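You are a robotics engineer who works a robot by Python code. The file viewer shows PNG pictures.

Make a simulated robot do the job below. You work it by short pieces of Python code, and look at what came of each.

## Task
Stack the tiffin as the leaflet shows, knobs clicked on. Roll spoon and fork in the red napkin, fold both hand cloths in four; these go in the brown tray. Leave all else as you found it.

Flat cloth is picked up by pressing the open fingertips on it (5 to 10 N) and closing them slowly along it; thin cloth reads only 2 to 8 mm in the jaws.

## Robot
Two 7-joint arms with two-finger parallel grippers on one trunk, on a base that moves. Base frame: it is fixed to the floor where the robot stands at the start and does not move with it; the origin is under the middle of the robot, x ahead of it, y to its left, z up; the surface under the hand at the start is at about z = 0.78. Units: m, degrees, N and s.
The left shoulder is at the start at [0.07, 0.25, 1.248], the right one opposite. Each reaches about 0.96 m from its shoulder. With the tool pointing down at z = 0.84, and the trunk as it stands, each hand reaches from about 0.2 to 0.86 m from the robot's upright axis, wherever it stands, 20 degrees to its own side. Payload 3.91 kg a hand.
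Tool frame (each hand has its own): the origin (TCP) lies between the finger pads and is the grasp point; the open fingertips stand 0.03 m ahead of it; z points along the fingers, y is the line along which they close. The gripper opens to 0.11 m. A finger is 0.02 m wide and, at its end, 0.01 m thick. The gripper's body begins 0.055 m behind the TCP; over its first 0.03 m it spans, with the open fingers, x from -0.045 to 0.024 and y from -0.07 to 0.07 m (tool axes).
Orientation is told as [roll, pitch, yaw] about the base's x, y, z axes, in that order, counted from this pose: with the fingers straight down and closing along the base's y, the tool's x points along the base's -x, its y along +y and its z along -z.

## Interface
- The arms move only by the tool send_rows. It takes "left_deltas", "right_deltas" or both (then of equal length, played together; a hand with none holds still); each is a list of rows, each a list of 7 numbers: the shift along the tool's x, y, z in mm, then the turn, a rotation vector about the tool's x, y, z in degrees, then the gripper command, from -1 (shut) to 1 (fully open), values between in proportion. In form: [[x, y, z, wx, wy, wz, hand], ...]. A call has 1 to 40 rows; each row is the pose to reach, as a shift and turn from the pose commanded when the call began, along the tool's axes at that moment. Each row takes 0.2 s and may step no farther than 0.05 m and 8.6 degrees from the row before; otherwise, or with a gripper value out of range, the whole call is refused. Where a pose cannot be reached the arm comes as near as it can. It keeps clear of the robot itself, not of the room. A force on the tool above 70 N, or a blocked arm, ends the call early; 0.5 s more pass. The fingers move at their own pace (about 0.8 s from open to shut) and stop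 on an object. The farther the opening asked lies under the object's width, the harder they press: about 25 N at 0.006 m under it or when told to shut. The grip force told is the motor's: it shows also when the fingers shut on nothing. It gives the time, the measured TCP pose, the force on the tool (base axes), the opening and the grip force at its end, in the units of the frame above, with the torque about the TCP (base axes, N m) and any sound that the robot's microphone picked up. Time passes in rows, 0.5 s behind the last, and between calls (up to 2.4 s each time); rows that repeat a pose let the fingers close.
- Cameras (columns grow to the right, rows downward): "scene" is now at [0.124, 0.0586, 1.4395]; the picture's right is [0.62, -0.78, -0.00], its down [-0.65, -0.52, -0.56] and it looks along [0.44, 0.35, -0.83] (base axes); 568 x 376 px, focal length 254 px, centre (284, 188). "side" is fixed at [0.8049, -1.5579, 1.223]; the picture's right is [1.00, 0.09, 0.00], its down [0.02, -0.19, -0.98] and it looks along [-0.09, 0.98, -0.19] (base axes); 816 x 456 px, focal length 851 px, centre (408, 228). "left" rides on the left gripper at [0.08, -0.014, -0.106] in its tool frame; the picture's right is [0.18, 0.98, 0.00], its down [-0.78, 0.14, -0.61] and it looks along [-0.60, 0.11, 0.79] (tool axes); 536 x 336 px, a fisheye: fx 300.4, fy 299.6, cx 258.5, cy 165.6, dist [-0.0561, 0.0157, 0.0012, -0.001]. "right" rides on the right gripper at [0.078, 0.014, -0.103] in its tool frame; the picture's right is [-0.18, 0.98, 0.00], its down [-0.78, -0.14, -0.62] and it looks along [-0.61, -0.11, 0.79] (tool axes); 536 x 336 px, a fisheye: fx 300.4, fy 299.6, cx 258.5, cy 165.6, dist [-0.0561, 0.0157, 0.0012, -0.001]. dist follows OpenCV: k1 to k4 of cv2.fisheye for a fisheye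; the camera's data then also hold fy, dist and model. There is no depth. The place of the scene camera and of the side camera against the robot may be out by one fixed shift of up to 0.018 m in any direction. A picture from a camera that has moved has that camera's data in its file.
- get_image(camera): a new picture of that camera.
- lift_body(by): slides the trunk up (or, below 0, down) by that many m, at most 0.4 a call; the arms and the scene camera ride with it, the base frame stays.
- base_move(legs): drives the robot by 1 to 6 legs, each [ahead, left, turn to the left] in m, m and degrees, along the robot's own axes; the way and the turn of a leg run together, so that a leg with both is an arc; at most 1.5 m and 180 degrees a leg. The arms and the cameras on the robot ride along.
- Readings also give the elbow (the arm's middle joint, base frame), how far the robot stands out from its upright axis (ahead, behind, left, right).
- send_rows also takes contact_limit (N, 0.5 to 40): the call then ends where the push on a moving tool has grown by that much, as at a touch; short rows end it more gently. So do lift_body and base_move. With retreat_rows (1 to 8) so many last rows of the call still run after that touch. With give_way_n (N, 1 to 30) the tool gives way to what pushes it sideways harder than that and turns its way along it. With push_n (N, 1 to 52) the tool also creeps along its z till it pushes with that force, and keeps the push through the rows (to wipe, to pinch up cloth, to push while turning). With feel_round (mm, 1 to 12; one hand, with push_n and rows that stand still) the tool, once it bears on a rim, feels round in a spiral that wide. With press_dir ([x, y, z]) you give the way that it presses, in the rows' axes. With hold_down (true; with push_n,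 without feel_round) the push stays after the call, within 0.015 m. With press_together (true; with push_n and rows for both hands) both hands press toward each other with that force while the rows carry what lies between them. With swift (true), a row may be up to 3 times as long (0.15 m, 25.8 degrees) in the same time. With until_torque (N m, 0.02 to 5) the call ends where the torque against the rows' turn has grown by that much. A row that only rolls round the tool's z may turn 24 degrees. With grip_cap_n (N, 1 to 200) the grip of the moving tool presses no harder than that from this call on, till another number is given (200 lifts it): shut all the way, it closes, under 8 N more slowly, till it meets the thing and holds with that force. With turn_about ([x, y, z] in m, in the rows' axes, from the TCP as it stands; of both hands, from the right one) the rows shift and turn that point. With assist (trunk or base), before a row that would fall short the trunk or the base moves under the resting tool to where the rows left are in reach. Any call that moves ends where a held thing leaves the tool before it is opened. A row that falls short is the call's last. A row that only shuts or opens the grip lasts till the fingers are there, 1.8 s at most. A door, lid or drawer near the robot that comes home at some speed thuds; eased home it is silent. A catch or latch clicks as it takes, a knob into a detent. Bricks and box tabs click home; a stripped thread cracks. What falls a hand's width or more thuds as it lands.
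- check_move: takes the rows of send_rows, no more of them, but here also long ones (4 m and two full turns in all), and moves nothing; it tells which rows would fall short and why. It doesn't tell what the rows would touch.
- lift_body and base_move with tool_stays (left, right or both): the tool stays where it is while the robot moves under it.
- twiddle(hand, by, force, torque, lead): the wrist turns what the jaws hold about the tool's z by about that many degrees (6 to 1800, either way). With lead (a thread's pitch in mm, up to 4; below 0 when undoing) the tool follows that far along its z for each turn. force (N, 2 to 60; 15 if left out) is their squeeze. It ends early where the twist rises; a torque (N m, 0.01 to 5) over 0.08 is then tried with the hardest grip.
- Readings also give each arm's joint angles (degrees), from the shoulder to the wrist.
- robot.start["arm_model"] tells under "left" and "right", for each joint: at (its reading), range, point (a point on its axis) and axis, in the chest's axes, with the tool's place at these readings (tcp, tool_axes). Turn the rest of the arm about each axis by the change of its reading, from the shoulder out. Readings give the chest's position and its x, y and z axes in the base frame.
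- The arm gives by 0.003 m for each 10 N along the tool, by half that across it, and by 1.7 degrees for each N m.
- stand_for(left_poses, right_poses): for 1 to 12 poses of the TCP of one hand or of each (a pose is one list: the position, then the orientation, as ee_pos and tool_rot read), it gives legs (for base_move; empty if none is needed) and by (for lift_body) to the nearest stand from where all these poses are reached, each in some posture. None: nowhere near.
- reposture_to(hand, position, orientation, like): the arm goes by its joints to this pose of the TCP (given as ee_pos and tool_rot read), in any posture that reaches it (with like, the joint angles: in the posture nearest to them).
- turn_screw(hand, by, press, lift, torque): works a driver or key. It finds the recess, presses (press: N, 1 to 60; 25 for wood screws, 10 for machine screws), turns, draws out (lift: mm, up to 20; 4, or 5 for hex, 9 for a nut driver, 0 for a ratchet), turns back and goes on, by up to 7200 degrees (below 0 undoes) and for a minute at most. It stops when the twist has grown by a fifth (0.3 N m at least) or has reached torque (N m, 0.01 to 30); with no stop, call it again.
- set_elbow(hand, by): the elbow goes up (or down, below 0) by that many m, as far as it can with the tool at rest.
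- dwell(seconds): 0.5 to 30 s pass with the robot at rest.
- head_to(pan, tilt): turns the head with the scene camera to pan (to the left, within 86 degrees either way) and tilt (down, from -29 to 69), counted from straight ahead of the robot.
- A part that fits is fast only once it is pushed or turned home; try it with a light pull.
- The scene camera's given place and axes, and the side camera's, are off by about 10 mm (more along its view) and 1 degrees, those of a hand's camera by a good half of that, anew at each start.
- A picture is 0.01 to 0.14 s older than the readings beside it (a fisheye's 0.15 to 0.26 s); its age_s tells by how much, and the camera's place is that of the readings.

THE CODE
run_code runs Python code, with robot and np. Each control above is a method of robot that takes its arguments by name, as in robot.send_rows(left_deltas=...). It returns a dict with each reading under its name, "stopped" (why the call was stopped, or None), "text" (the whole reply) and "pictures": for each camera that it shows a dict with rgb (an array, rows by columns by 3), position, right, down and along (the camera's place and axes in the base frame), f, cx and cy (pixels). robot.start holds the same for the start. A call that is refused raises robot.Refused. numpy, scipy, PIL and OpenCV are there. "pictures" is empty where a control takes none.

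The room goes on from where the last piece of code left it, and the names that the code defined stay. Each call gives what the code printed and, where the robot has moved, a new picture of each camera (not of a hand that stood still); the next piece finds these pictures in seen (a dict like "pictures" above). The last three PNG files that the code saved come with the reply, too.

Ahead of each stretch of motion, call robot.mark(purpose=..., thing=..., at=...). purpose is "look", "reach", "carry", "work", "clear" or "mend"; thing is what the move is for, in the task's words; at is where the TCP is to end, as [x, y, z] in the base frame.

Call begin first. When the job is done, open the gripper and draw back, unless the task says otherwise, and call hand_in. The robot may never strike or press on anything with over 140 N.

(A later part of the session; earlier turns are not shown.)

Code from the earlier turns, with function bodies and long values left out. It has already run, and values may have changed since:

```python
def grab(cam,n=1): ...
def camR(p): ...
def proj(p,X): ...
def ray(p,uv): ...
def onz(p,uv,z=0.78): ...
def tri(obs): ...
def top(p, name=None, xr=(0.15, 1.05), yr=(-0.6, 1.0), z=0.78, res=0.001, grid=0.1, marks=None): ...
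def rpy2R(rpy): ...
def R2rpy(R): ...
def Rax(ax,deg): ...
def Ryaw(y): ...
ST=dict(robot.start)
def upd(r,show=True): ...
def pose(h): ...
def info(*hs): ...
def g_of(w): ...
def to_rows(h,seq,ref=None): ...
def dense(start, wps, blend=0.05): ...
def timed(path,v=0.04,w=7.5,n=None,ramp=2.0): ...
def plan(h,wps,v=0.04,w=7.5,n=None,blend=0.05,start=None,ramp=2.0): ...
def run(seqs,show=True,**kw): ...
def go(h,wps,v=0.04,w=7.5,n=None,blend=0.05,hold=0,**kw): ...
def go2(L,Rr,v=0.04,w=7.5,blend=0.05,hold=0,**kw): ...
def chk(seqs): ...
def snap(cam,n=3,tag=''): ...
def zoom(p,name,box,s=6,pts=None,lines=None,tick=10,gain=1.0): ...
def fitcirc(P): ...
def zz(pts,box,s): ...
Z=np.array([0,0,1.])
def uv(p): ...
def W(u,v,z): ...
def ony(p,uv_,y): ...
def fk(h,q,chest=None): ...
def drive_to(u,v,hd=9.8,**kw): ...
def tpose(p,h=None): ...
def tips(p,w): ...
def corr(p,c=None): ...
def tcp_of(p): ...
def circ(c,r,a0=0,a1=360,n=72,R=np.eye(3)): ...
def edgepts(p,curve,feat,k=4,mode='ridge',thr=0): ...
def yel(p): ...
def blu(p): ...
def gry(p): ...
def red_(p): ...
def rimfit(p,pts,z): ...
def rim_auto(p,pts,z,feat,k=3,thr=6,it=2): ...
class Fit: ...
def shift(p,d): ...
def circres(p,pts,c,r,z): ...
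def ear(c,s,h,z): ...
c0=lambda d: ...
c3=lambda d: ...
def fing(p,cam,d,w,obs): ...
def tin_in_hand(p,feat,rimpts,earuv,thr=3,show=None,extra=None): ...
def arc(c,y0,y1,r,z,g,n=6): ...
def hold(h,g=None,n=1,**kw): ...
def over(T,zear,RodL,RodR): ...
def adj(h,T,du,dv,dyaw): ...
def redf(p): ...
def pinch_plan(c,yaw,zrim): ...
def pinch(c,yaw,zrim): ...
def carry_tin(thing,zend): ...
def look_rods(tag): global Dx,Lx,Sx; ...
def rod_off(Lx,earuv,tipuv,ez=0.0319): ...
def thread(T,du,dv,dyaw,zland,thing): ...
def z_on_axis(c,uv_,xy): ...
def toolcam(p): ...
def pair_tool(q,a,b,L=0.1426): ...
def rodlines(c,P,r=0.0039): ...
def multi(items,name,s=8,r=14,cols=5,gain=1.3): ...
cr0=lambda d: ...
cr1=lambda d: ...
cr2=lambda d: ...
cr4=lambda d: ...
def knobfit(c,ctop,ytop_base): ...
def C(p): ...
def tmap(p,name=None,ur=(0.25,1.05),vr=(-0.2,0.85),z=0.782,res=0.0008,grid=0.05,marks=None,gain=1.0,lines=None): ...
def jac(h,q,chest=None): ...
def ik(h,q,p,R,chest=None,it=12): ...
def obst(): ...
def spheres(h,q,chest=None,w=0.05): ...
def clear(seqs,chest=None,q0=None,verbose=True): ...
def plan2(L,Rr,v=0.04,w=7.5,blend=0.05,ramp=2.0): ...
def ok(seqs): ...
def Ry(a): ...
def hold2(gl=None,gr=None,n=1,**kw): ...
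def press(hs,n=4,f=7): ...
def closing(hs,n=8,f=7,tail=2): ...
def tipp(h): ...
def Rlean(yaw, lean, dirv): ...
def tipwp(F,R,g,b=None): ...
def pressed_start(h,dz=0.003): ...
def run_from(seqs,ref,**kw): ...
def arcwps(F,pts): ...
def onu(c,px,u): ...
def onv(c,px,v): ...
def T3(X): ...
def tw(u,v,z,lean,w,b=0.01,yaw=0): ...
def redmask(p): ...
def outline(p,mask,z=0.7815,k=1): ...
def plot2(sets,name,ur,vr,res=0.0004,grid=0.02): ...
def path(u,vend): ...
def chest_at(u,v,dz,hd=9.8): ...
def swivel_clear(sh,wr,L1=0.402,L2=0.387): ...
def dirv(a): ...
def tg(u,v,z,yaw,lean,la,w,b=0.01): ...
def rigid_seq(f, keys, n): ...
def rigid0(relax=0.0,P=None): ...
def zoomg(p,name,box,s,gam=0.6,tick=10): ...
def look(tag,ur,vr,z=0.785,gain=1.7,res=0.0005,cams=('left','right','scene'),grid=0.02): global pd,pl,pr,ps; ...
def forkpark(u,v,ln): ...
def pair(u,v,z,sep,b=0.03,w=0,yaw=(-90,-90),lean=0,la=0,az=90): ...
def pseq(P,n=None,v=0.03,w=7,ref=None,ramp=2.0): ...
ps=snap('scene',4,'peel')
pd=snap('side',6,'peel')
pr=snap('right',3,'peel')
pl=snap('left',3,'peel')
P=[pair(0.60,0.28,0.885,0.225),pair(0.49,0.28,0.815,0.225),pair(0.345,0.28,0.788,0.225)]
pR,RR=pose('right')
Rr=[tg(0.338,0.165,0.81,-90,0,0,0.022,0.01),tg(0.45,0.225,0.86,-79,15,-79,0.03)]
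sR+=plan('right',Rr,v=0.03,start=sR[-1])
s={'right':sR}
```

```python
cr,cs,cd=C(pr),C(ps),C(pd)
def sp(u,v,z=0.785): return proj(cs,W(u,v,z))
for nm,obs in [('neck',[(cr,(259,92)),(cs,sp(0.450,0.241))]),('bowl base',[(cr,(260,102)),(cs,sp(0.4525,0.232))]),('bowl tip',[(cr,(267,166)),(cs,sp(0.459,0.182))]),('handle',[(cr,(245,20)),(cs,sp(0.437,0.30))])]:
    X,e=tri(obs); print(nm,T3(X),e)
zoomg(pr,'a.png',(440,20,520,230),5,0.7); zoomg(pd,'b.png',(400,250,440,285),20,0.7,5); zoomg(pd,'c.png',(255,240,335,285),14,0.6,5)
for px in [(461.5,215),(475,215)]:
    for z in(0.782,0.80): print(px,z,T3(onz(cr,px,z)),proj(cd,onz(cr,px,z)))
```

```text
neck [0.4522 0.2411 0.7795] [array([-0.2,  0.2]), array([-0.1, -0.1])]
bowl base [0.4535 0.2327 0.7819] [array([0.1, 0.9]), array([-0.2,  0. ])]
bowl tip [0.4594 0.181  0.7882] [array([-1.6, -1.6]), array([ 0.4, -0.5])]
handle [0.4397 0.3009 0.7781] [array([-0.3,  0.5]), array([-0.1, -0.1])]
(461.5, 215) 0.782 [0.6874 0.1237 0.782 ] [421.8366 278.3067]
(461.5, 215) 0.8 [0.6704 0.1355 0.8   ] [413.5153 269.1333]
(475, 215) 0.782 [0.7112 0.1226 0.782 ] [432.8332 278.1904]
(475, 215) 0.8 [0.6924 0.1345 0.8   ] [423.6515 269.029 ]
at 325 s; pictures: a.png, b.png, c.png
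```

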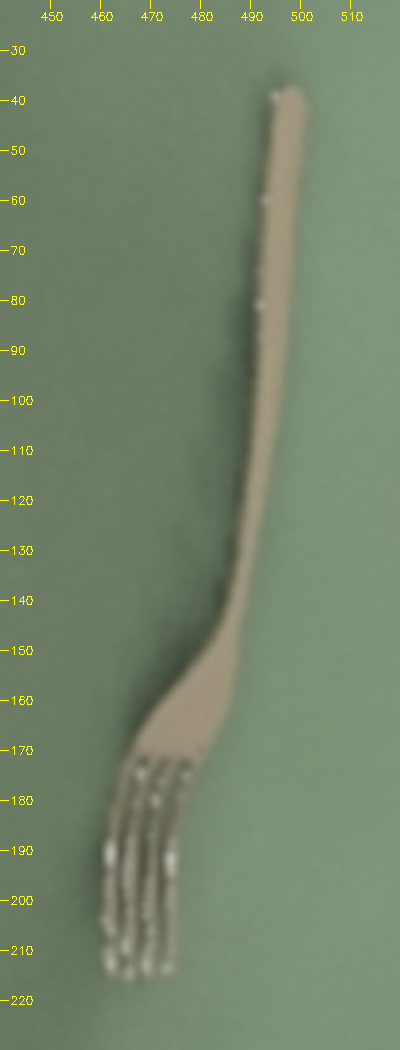

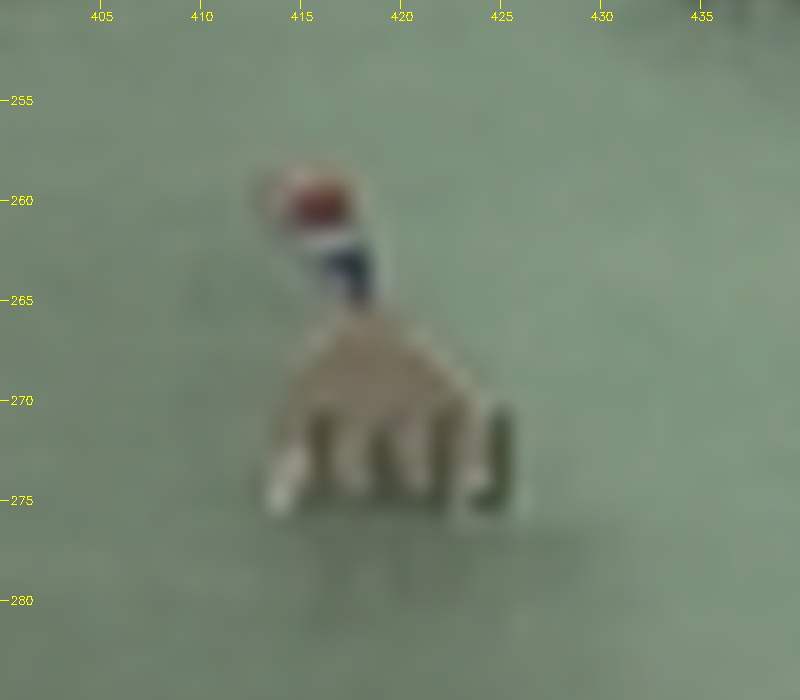

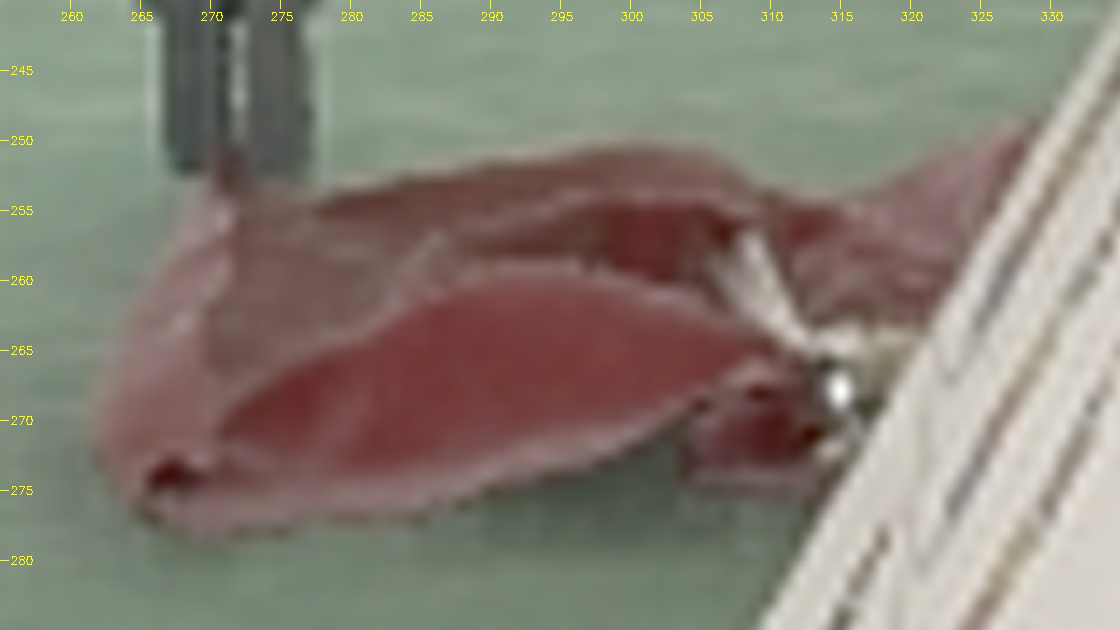

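```python
print(T3(onv(cd,(307.5,258.5),0.315)),T3(onv(cd,(312.3,264.3),0.245)),T3(onv(cd,(318,264),0.21)),T3(onv(cd,(315,272),0.21)))
for z in(0.785,0.79,0.795,0.80): print(z,T3(onz(cr,(259,92),z)),T3(onz(cr,(253,65),z)),T3(onz(cr,(239,10),z)),T3(onz(cs,sp(0.450,0.241),z)),T3(onz(cs,sp(0.435,0.315),z)))
print(T3(cr['position']),T3(cs['position']))
```

```text
[0.4339 0.315  0.7891] [0.4476 0.245  0.7907] [0.4617 0.21   0.799 ] [0.4545 0.21   0.7807]
0.785 [0.4525 0.2423 0.785 ] [0.4474 0.2641 0.785 ] [0.4356 0.3092 0.785 ] [0.45  0.241 0.785] [0.435 0.315 0.785]
0.79 [0.4527 0.2431 0.79  ] [0.4476 0.2645 0.79  ] [0.4362 0.3086 0.79  ] [0.4482 0.241  0.79  ] [0.4333 0.3145 0.79  ]
0.795 [0.4529 0.2439 0.795 ] [0.4479 0.2649 0.795 ] [0.4367 0.308  0.795 ] [0.4464 0.241  0.795 ] [0.4316 0.3141 0.795 ]
0.8 [0.453  0.2447 0.8   ] [0.4482 0.2652 0.8   ] [0.4372 0.3074 0.8   ] [0.4446 0.2411 0.8   ] [0.4299 0.3136 0.8   ]
[0.4601 0.2812 1.0221] [0.1707 0.246  1.556 ]
at 325 s; pictures: none, as the robot has not moved
```

```python
Rr=[tg(0.4475,0.262,0.815,-76,15,-76,0.018,0.01),tg(0.4465,0.266,0.7845,-76,15,-76,0.018)]
s={'right':plan('right',Rr,v=0.02)}
if ok(s):
    robot.mark(purpose='mend',thing='spoon',at=list(map(float,Rr[-1][0]))); run(s); hold('right',-1,2)
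    Rr=[tg(0.4465,0.266,0.805,-76,15,-76,0,0.008),tg(0.452,0.245,0.815,-76,15,-76,0)]; L=[tg(0.36,0.41,0.80,-90,0,0,0,0.01),tg(0.40,0.44,0.805,-90,0,0,0)]
    s=plan2(L,Rr,v=0.02); run(s)
pr=snap('right',3,'spoon up'); ps=snap('scene',4,'spoon up'); zoomg(pr,'a.png',(120,0,400,240),4,0.6); zoomg(ps,'b.png',(210,255,330,345),9,0.7)
```

```text
clear {('right', 'table'): (0.071, 6), 'arms': (0.058, 6, (22, 17))} ik err 0.0001 {'right': array([  55.,   22., -102.,   99., -123.,   59.,  -20.])}
every row is in reach
t 327.4 stopped: None
   > right joints allow a turn about the tool's z of: [240.0, -180.0]
right p [0.3974, 0.3307, 0.8125] rot [-0.1, 14.9, -66.2] F [0.4, 0.1, -0.1] T [0.0, 0.05, 0.01] w 0.0168 gf 0.0 
    q [54.5, 22.4, -101.4, 99.4, -123.0, 59.3, -19.7] elbow [0.4358, -0.0659, 1.115]
t 328.4 stopped: None
   > right joints allow a turn about the tool's z of: [240.0, -180.0]
right p [0.3975, 0.3312, 0.8129] rot [0.3, 14.8, -66.1] F [0.4, 0.2, 0.4] T [-0.01, 0.02, 0.01] w 0.0 gf 7.0 
    q [54.5, 22.3, -101.5, 99.6, -123.6, 59.4, -19.4] elbow [0.4358, -0.0659, 1.115]
t 330.1 stopped: None
   > left joints allow a turn about the tool's z of: [190.0, -260.0]
   > right joints allow a turn about the tool's z of: [240.0, -180.0]
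left p [0.3189, 0.5021, 0.8353] rot [-0.1, 0.0, -80.1] F [0.4, 0.1, 0.5] T [-0.04, 0.03, -0.01] w 0.0018 gf 24.5 
    q [71.5, 42.0, -125.5, 119.2, 49.2, -58.9, 3.6] elbow [0.2671, 0.8081, 1.2292]
right p [0.4071, 0.3112, 0.8442] rot [-0.2, 15.4, -66.2] F [0.4, 0.3, -0.1] T [-0.02, 0.05, 0.01] w 0.0 gf 7.8 
    q [57.6, 26.2, -100.9, 104.2, -120.3, 60.3, -20.2] elbow [0.4439, -0.09, 1.137]
at 330 s; pictures: scene, right, left, side, a.png, b.png
```

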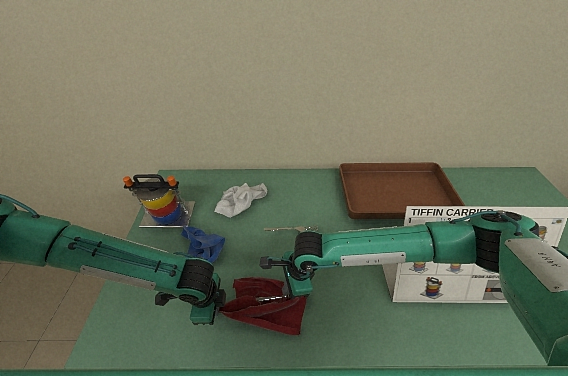

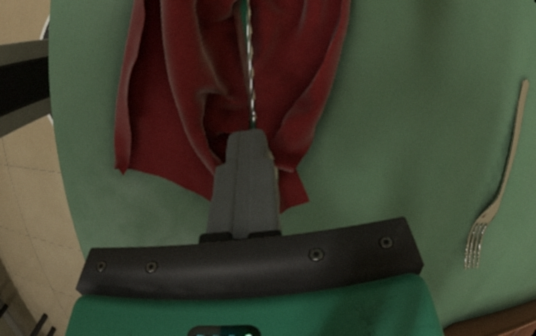

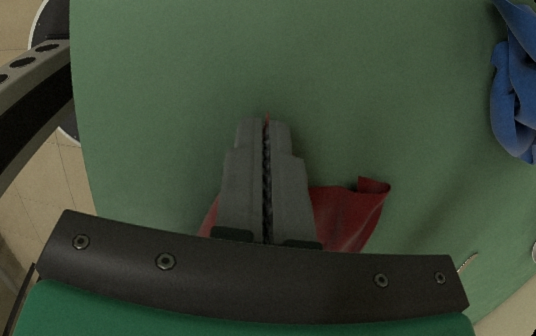

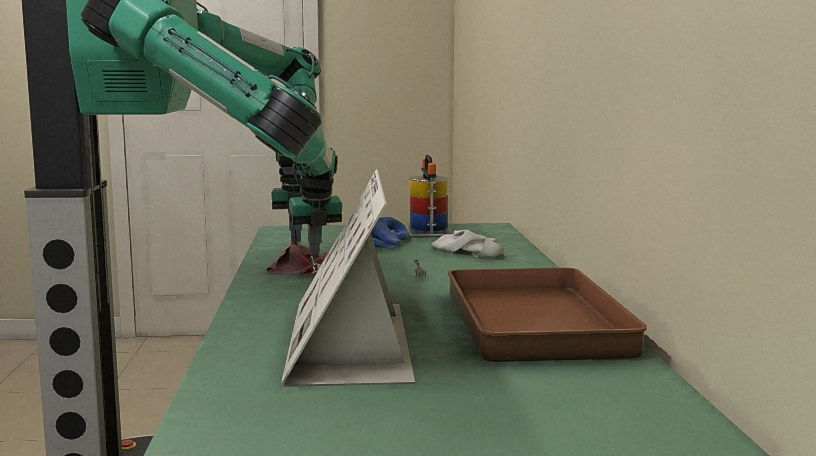

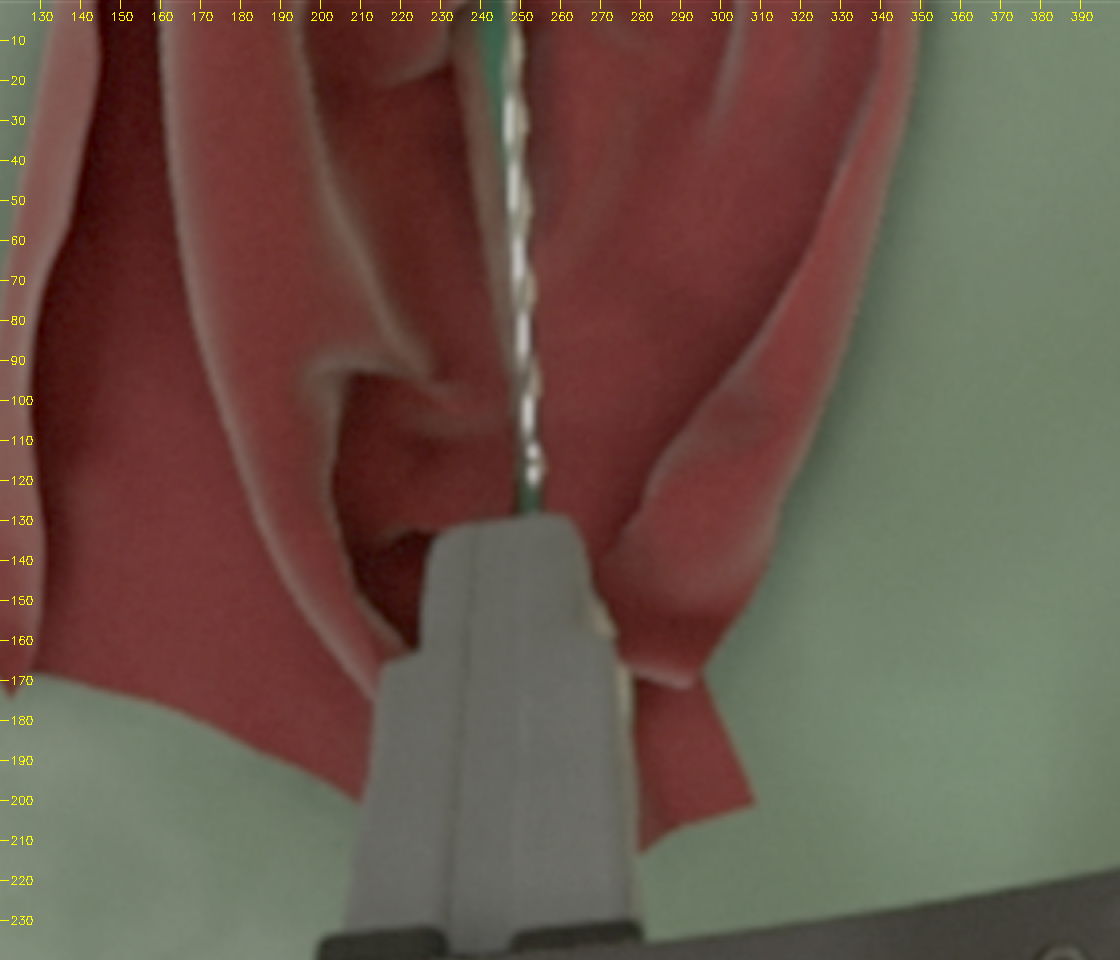

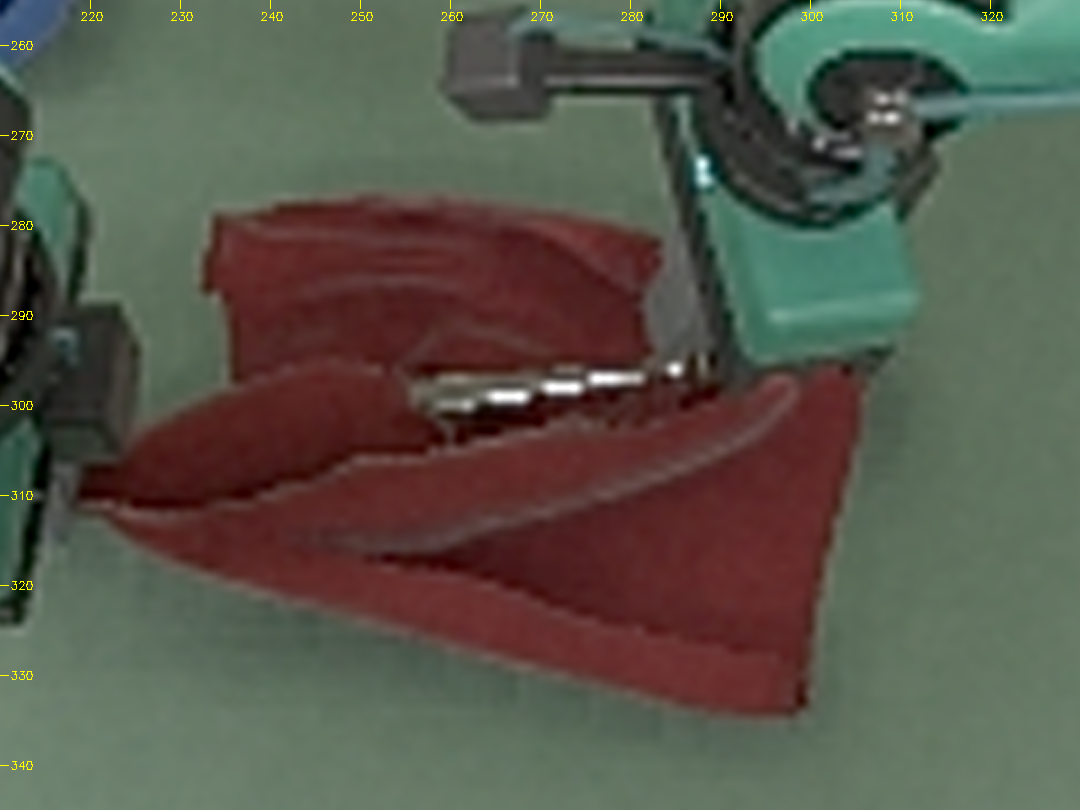

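```python
cr=C(pr); pts=[T3(onz(cr,px,0.787)) for px in[(252,120),(250,80),(246,40),(243,10)]]; print(pts)
d=pts[-1]-pts[0]; az=np.degrees(np.arctan2(-d[1],-d[0])); g=pts[0]+(pts[-1]-pts[0])*((0.283-pts[0][1])/d[1]); print(az,g)
Rr=[tg(g[0],g[1]-0.003,0.805,az,8,az,0.018,0.008),tg(g[0],g[1],0.7805,az,8,az,0.018)]; L=[tg(0.395,0.452,0.805,-90,0,0,0)]
s=plan2(L,Rr,v=0.012)
if ok(s):
    robot.mark(purpose='mend',thing='spoon',at=list(map(float,Rr[-1][0]))); run(s); hold('right',-1,3,grip_cap_n=200)
pr=snap('right',3,'spoon up'); zoomg(pr,'a.png',(120,0,400,240),4,0.6)
```

```text
[array([0.4517, 0.2521, 0.787 ]), array([0.4486, 0.2784, 0.787 ]), array([0.4442, 0.3042, 0.787 ]), array([0.4408, 0.3239, 0.787 ])]
-81.3678053227693 [0.447 0.283 0.787]
clear {('right', 'table'): (0.073, 7), 'arms': (0.047, 7, (19, 17))} ik err 0.0001 {'left': array([  72.,   44., -126.,  120.,   48.,  -58.,    3.]), 'right': array([  55.,   16., -103.,   96., -126.,   66.,  -10.])}
every row is in reach
t 332.6 stopped: None
   > left joints allow a turn about the tool's z of: [190.0, -260.0]
   > right joints allow a turn about the tool's z of: [220.0, -190.0]
left p [0.313, 0.5122, 0.8349] rot [-0.1, -0.1, -80.1] F [0.3, 0.0, 0.4] T [-0.02, 0.03, -0.01] w 0.0018 gf 24.8 
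    q [71.5, 43.7, -126.0, 119.9, 48.3, -58.5, 3.0] elbow [0.258, 0.815, 1.2309]
right p [0.3937, 0.3509, 0.8102] rot [0.0, 7.7, -71.4] F [0.4, 0.3, -0.1] T [-0.03, 0.05, 0.01] w 0.0176 gf 0.1 
    q [55.2, 16.5, -102.6, 96.9, -126.2, 66.7, -9.5] elbow [0.4411, -0.0248, 1.112]
t 333.8 stopped: None
   > right joints allow a turn about the tool's z of: [220.0, -190.0]
right p [0.3939, 0.3511, 0.8114] rot [-0.1, 7.6, -71.4] F [0.0, -0.2, 3.5] T [0.01, 0.02, -0.01] w 0.0 gf 6.7 
    q [55.2, 16.5, -102.6, 96.9, -126.0, 66.9, -9.6] elbow [0.4411, -0.0248, 1.112]
at 334 s; pictures: scene, right, left, side, a.png
```

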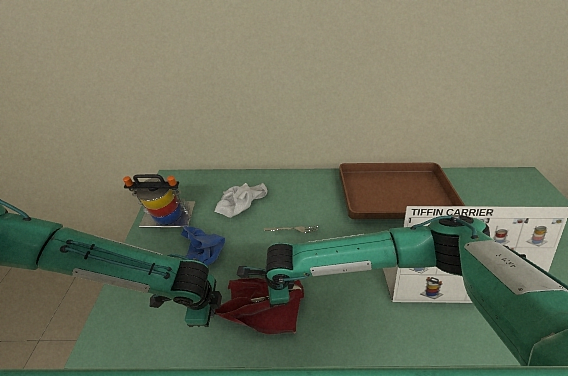

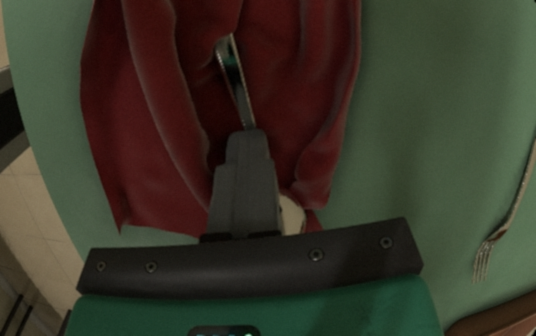

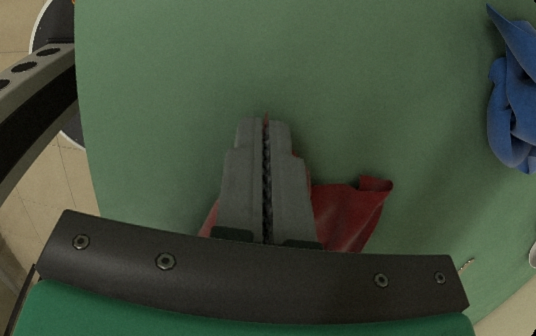

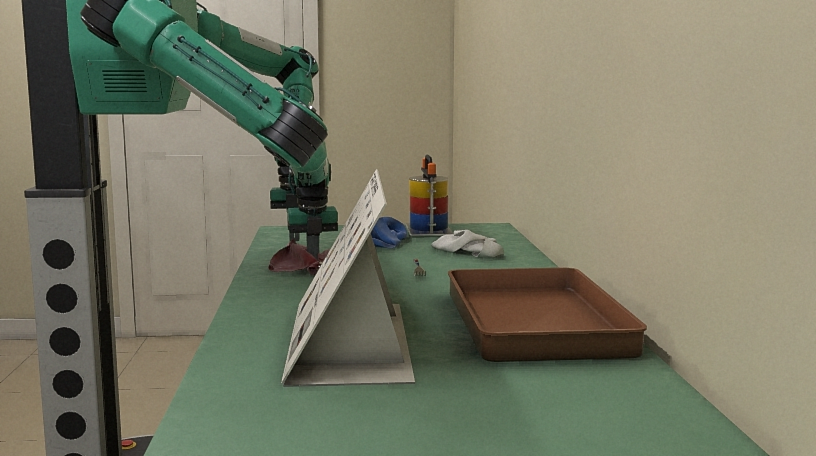

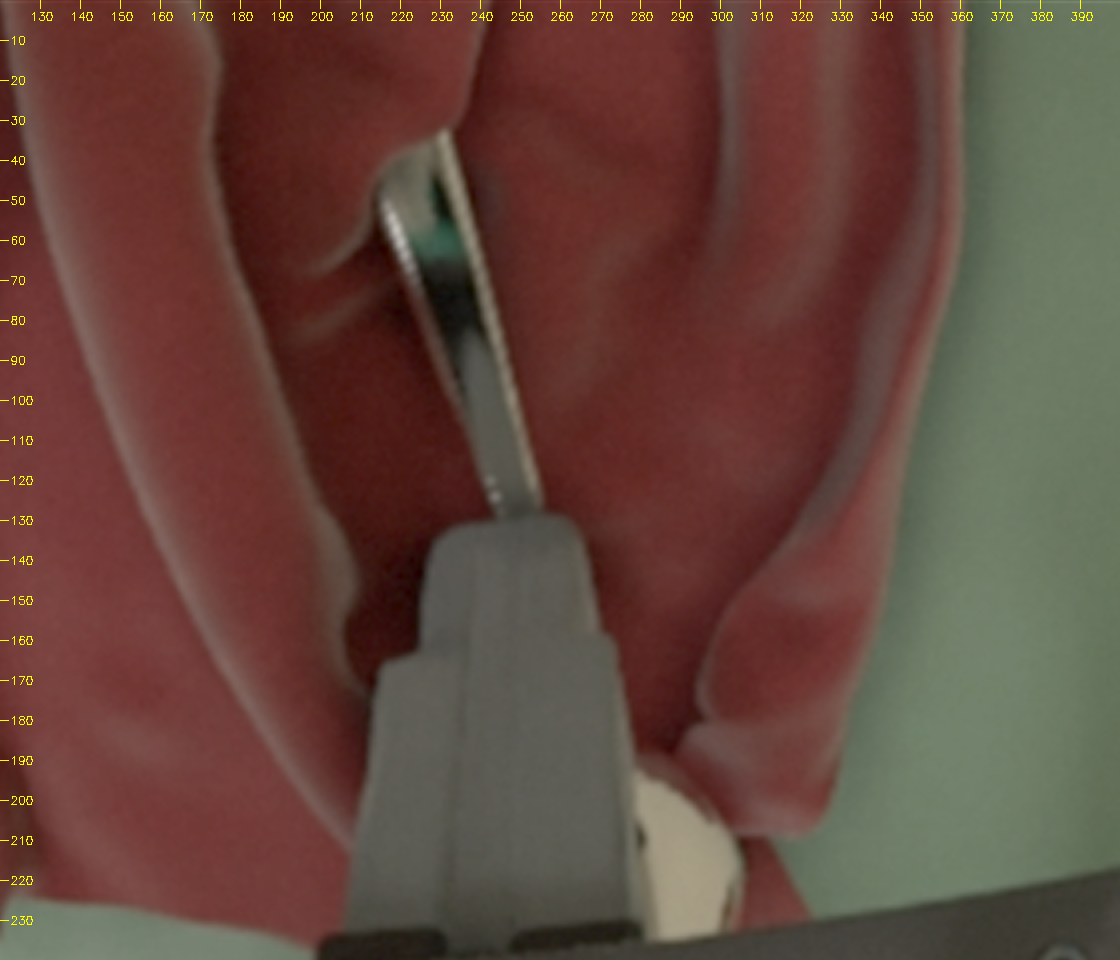

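```python
cr=C(pr); a,b=T3(onz(cr,(249.5,127),0.783)),T3(onz(cr,(226,50),0.787)); print(a,b,T3(tipp('right')))
d=b-a; az=np.degrees(np.arctan2(-d[1],-d[0])); g=a+d*((0.288-a[1])/d[1]); print(az,g)
ref={'right':pressed_start('right',0.001)}
Rr=[tg(0.448,0.284,0.792,az,4,az,0.012,0.004),tg(g[0],g[1],0.791,az,2,az,0.018,0.003),tg(g[0],g[1],0.782,az,2,az,0.018)]
s={'right':plan('right',Rr,n=6,start=ref['right'])}
if ok(s):
    robot.mark(purpose='mend',thing='spoon',at=list(map(float,Rr[-1][0]))); run_from(s,ref); press(['right'],3,5); closing(['right'],4,5)
pr=snap('right',3,'spoon up'); zoomg(pr,'a.png',(120,0,400,240),4,0.6)
```

```text
[0.4484 0.294  0.783 ] [0.4383 0.3379 0.787 ] [0.4473 0.2828 0.7817]
-77.04351683274443 [0.4498 0.288  0.7825]
clear {('right', 'table'): (0.075, 0), 'arms': (0.027, 5, (19, 17))} ik err 0.0002 {'right': array([  57.,   12., -104.,   94., -125.,   72.,  -12.])}
every row is in reach
t 336.3 stopped: None
   > right joints allow a turn about the tool's z of: [220.0, -180.0]
right p [0.3939, 0.3596, 0.8114] rot [0.3, 2.2, -67.6] F [0.3, 0.2, -0.1] T [-0.01, 0.05, -0.01] w 0.016 gf 0.0 
    q [56.8, 12.6, -104.4, 94.7, -125.7, 71.6, -10.9] elbow [0.4471, 0.0031, 1.1171]
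t 337.3 stopped: None
   > right joints allow a turn about the tool's z of: [220.0, -180.0]
right p [0.3939, 0.3598, 0.8091] rot [0.0, 2.0, -67.6] F [-0.3, -1.2, 7.6] T [-0.14, 0.11, 0.01] w 0.016 gf 0.3 
    q [56.6, 12.3, -104.4, 94.1, -125.4, 71.5, -11.3] elbow [0.4458, 0.004, 1.1159]
t 339.1 stopped: None
   > right joints allow a turn about the tool's z of: [220.0, -180.0]
right p [0.3938, 0.3599, 0.8091] rot [0.0, 2.1, -67.5] F [-0.4, -0.1, 4.8] T [-0.08, 0.09, -0.01] w 0.0064 gf 18.4 
    q [56.6, 12.4, -104.4, 94.2, -125.5, 71.4, -11.3] elbow [0.4458, 0.004, 1.1159]
at 339 s; pictures: scene, right, side, a.png
```

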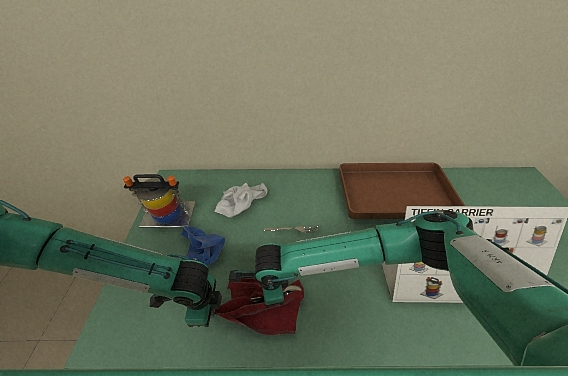

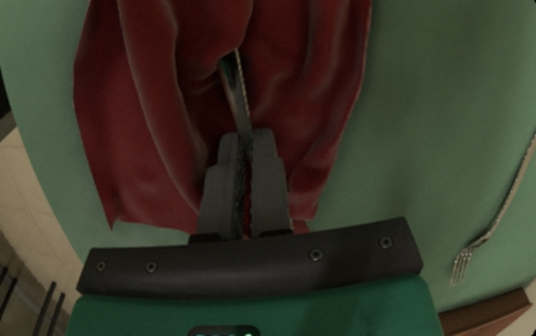

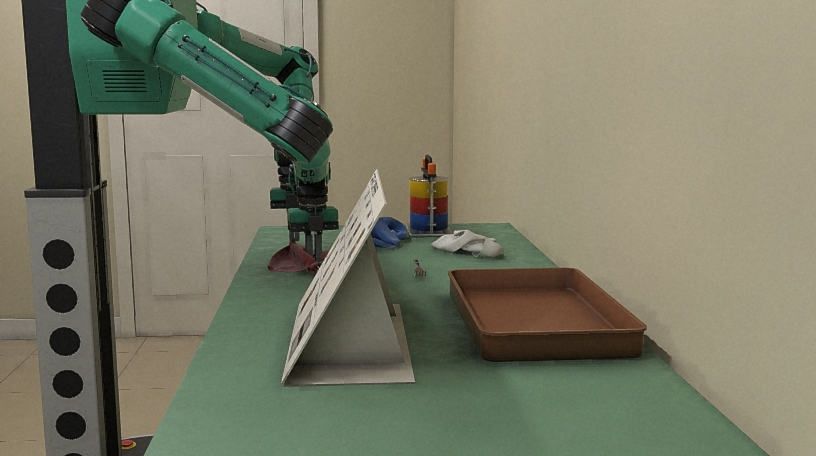

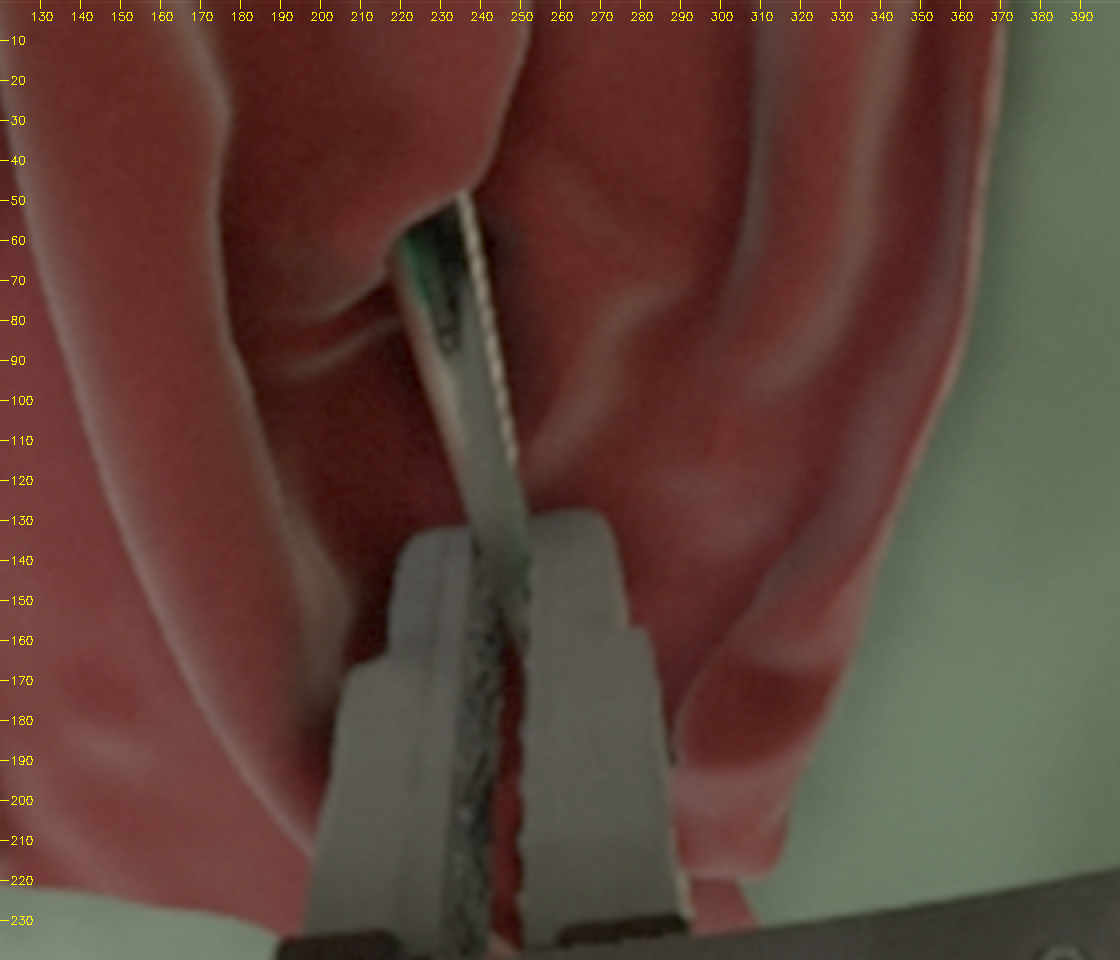

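```python
ref={'right':pressed_start('right',0.0015)}
Rr=[tg(0.451,0.284,0.805,az,2,az,0,0.008),tg(0.456,0.26,0.822,az,2,az,0,0.01),tg(0.472,0.185,0.83,az,2,az,0)]
s={'right':plan('right',Rr,v=0.012,start=ref['right'])}
robot.mark(purpose='mend',thing='spoon',at=list(map(float,Rr[-1][0]))); r=run_from(s,ref,contact_limit=14)
pr=snap('right',3,'spoon up'); ps=snap('scene',4,'spoon up'); zoomg(pr,'a.png',(120,0,400,240),4,0.6); zoomg(ps,'b.png',(210,255,340,345),9,0.7)
```

```text
t 345.0 stopped: None
   > right joints allow a turn about the tool's z of: [230.0, -170.0]
right p [0.4341, 0.261, 0.8586] rot [0.1, 1.9, -67.1] F [0.4, 0.5, -0.5] T [-0.04, 0.05, 0.0] w 0.0064 gf 18.3 
    q [62.0, 27.8, -103.1, 106.6, -122.2, 72.0, -16.6] elbow [0.455, -0.0979, 1.1631]
at 345 s; pictures: scene, right, side, a.png, b.png
```

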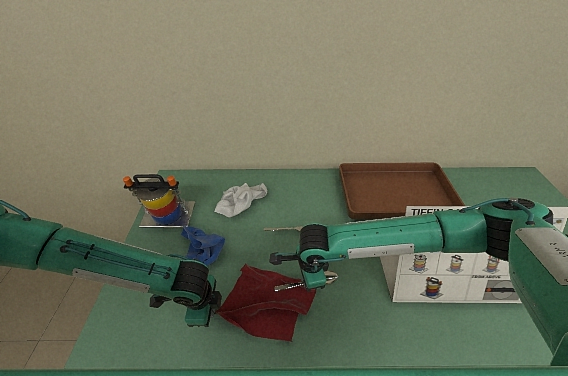

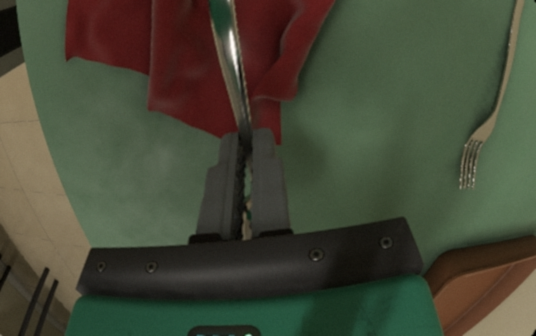

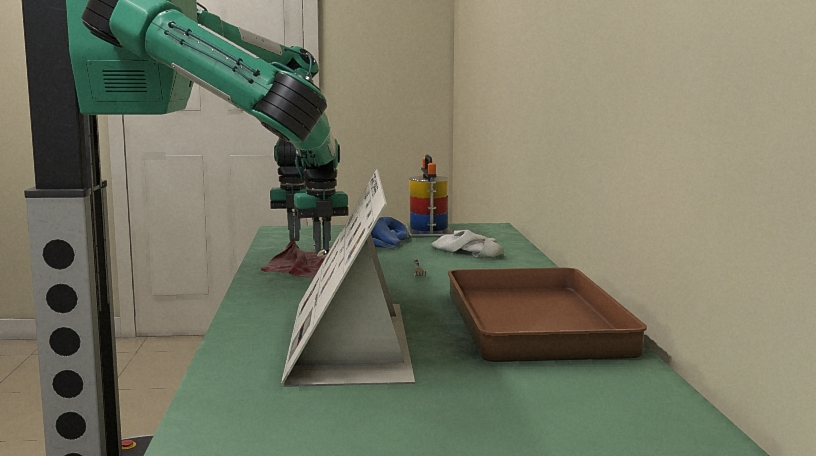

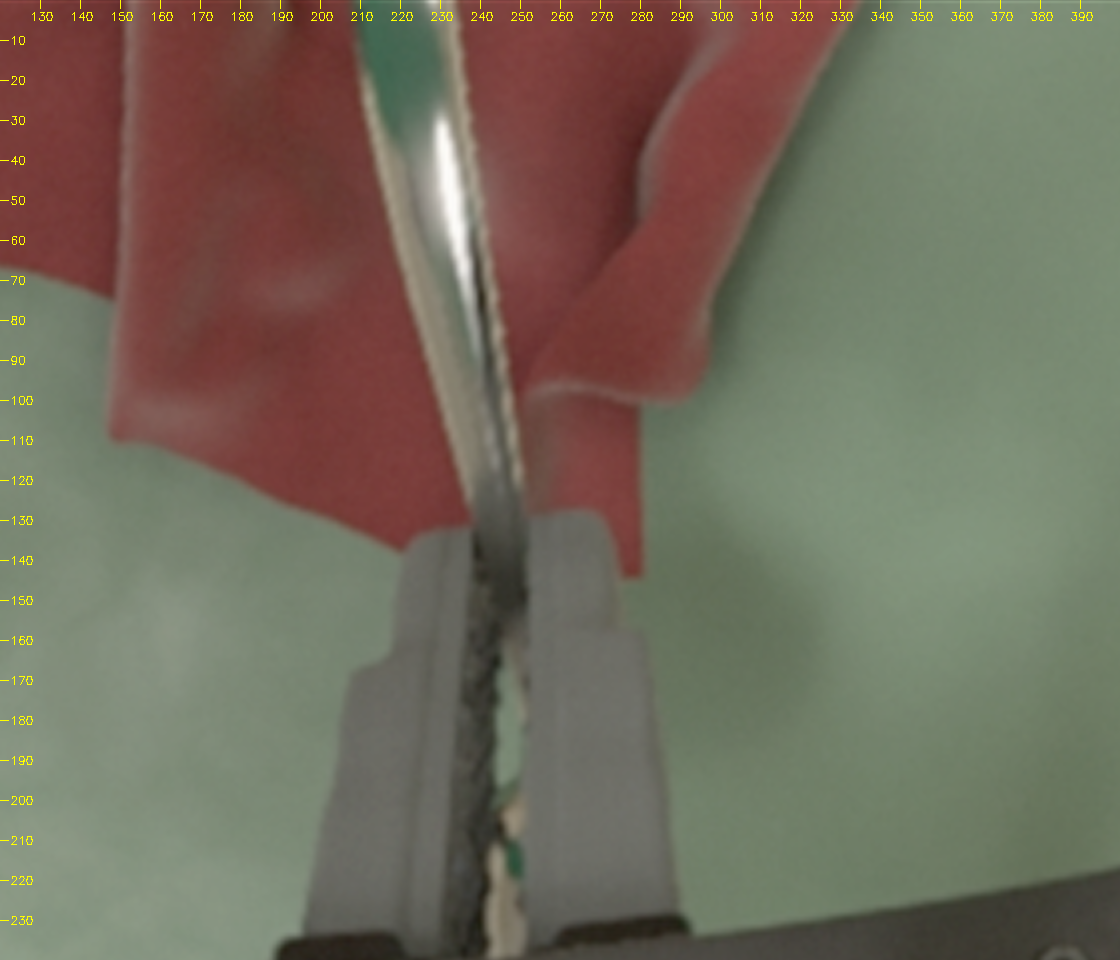

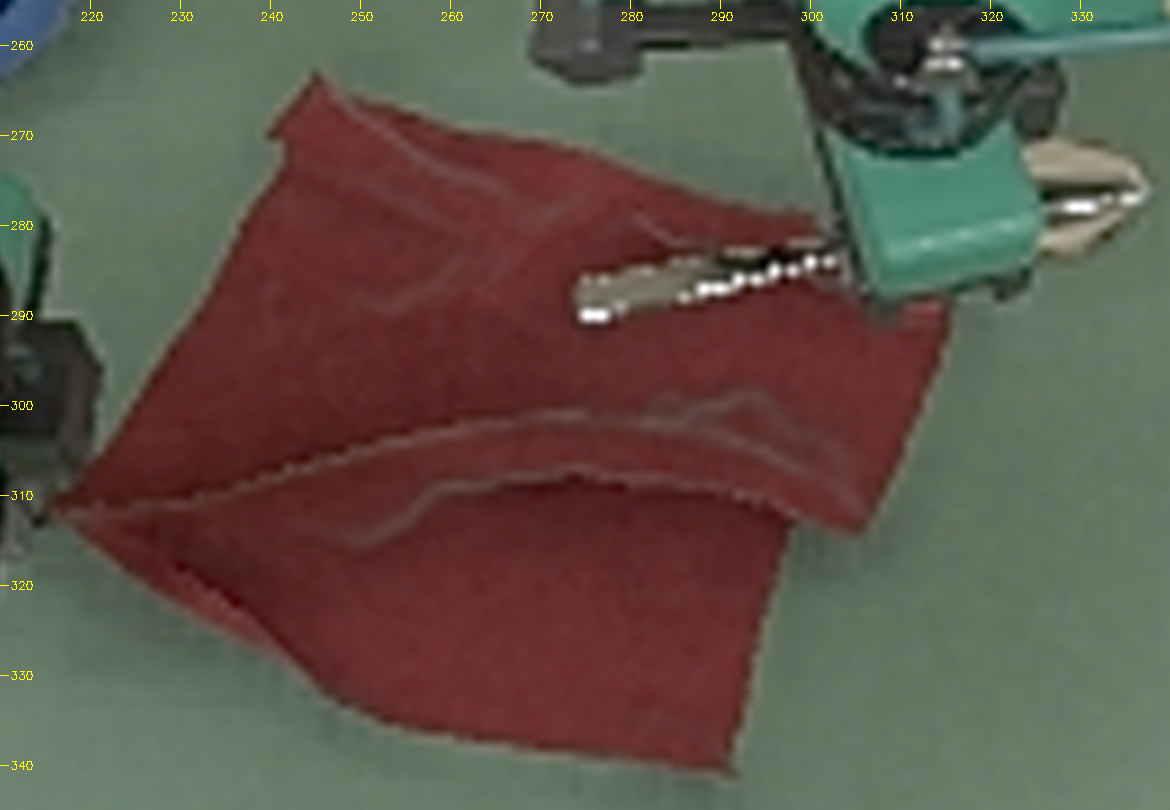

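```python
cs=C(ps); c0=T3(onz(cs,(291.5,341),0.782)); c1=T3(onz(cs,(255,335.8),0.782)); print(c0,c1,T3(onz(cs,(297.5,313),0.782)))
Rr=[tg(0.56,0.19,0.83,-85,2,-90,0,0.03),tg(0.632,0.20,0.815,-90,2,-90,0,0.015),tg(0.634,0.20,0.7815,-90,2,-90,0)]
sR=plan('right',Rr,v=0.028); e=sR[-1]; sR+=[(e[0],e[1],g_of(0.018))]*2
sR+=plan('right',[(e[0]+Z*0.05,e[1],g_of(0.022),0.02),tg(0.42,0.225,0.86,-95,0,0,0.026,0.04),tg(c0[0]+0.017,c0[1]+0.008,0.825,-97,0,0,0.026)],v=0.04,start=sR[-1])
s={'right':sR}
if ok(s):
    robot.mark(purpose='mend',thing='spoon',at=list(map(float,Rr[-1][0]))); run(s)
look('B2',(0.3,0.72),(0.08,0.46),res=0.0007,grid=0.05,cams=('right','scene'))
```

```text
[0.3329 0.2298 0.782 ] [0.3457 0.328  0.782 ] [0.4026 0.211  0.782 ]
clear {('right', 'leaflet'): (0.075, 10, 9), ('right', 'table'): (0.078, 10), 'arms': (0.072, 19, (14, 17))} ik err 0.0001 {'right': array([  54.,   19., -106.,  115., -133.,   82.,   21.])}
every row is in reach
t 350.0 stopped: None
   > right joints allow a turn about the tool's z of: [190.0, -220.0]
right p [0.3046, 0.2937, 0.8554] rot [0.2, 0.2, -87.4] F [0.4, 0.1, 0.1] T [0.0, 0.06, -0.01] w 0.0244 gf 0.1 
    q [54.0, 19.7, -105.6, 115.8, -133.4, 82.6, 21.2] elbow [0.4349, -0.0481, 1.1078]
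at 350 s; pictures: scene, right, side, c.png
```

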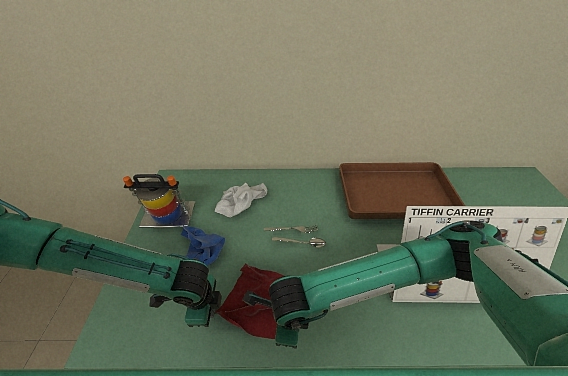

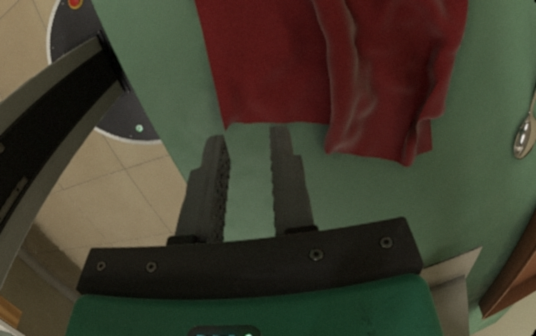

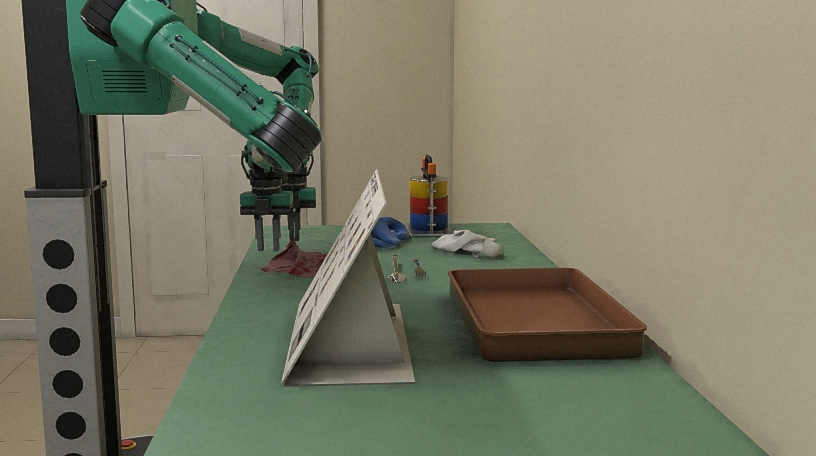

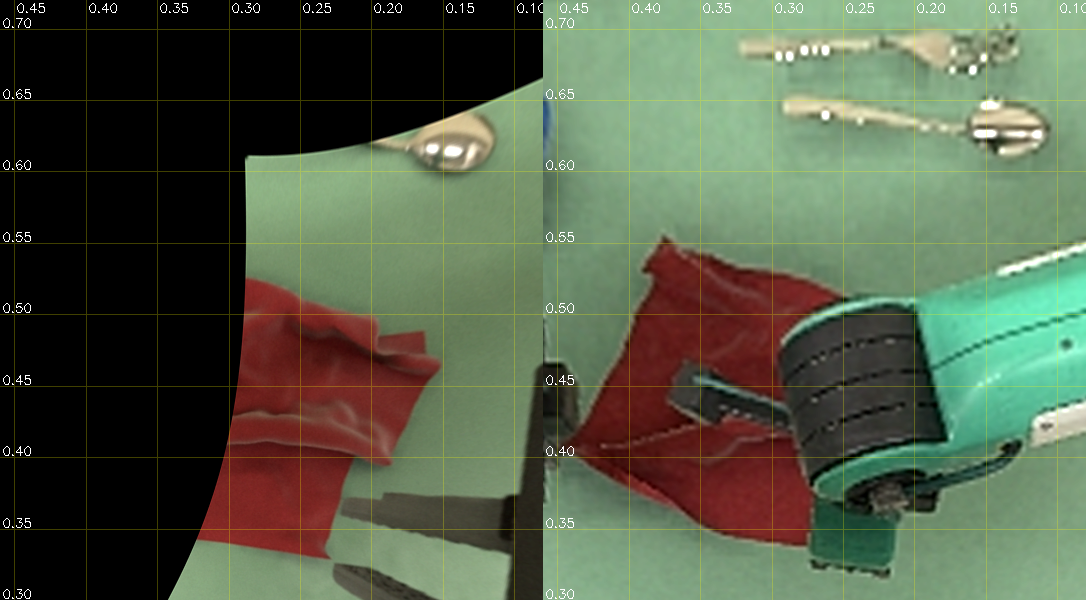

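```python
Rr=[tg(0.3495,0.2385,0.7835,-100,0,0,0.025)]; s={'right':plan('right',Rr,n=4)}
robot.mark(purpose='mend',thing='red napkin',at=list(map(float,Rr[-1][0]))); run(s,show=False); press(['right'],3); closing(['right'],6)
if ST['right_grip_width']>0.001:
    ref={'left':(*pose('left'),-1),'right':pressed_start('right',0.002)}
    P=[pair(0.39,0.335,0.85,0.222,0.03),pair(0.50,0.29,0.99,0.226,0.05),pair(0.585,0.275,1.055,0.227)]
    s=pseq(P,v=0.04,ref=ref)
    if ok(s): run_from(s,ref)
ps=snap('scene',4,'hang'); pd=snap('side',3,'hang'); zoomg(ps,'a.png',(210,170,350,290),8,0.7)
```

```text
t 352.0 stopped: None
   > right joints allow a turn about the tool's z of: [180.0, -220.0]
right p [0.3035, 0.2951, 0.8097] rot [-0.2, -0.1, -90.0] F [0.9, -1.3, 10.6] T [-0.01, 0.17, 0.01] w 0.0244 gf 0.0 
    q [50.3, 19.0, -106.9, 109.6, -136.4, 78.7, 21.3] elbow [0.42, -0.0461, 1.087]
t 355.0 stopped: None
   > right joints allow a turn about the tool's z of: [180.0, -220.0]
right p [0.3039, 0.2955, 0.8097] rot [-0.3, 0.0, -90.0] F [0.2, -0.3, 6.6] T [-0.02, 0.03, 0.0] w 0.0018 gf 25.6 
    q [50.3, 19.0, -106.8, 109.6, -136.3, 78.7, 21.2] elbow [0.42, -0.0461, 1.087]
clear {('right', 'table'): (0.082, 0), 'arms': (0.061, 2, (19, 17))} ik err 0.0001 {'left': array([  98.,   36., -109.,  108.,   91.,  -74.,  -20.]), 'right': array([ 81.,  30., -88., 105., -98.,  90., -16.])}
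every row is in reach
t 358.3 stopped: None
   > left joints allow a turn about the tool's z of: [150.0, -190.0]
   > right joints allow a turn about the tool's z of: [190.0, -150.0]
left p [0.5092, 0.4797, 1.0859] rot [0.4, 0.2, -80.7] F [0.2, 0.6, 0.3] T [-0.09, 0.02, -0.01] w 0.0018 gf 24.9 
    q [97.7, 36.3, -108.7, 109.0, 90.7, -74.6, -19.0] elbow [0.3139, 0.7819, 1.3762]
right p [0.5486, 0.2575, 1.0845] rot [0.1, -0.1, -80.3] F [0.3, 0.2, -0.2] T [0.0, 0.05, -0.03] w 0.0018 gf 25.4 
    q [80.7, 30.7, -87.6, 105.7, -98.7, 89.8, -15.0] elbow [0.489, -0.1101, 1.2811]
at 360 s; pictures: scene, right, left, side, a.png
```

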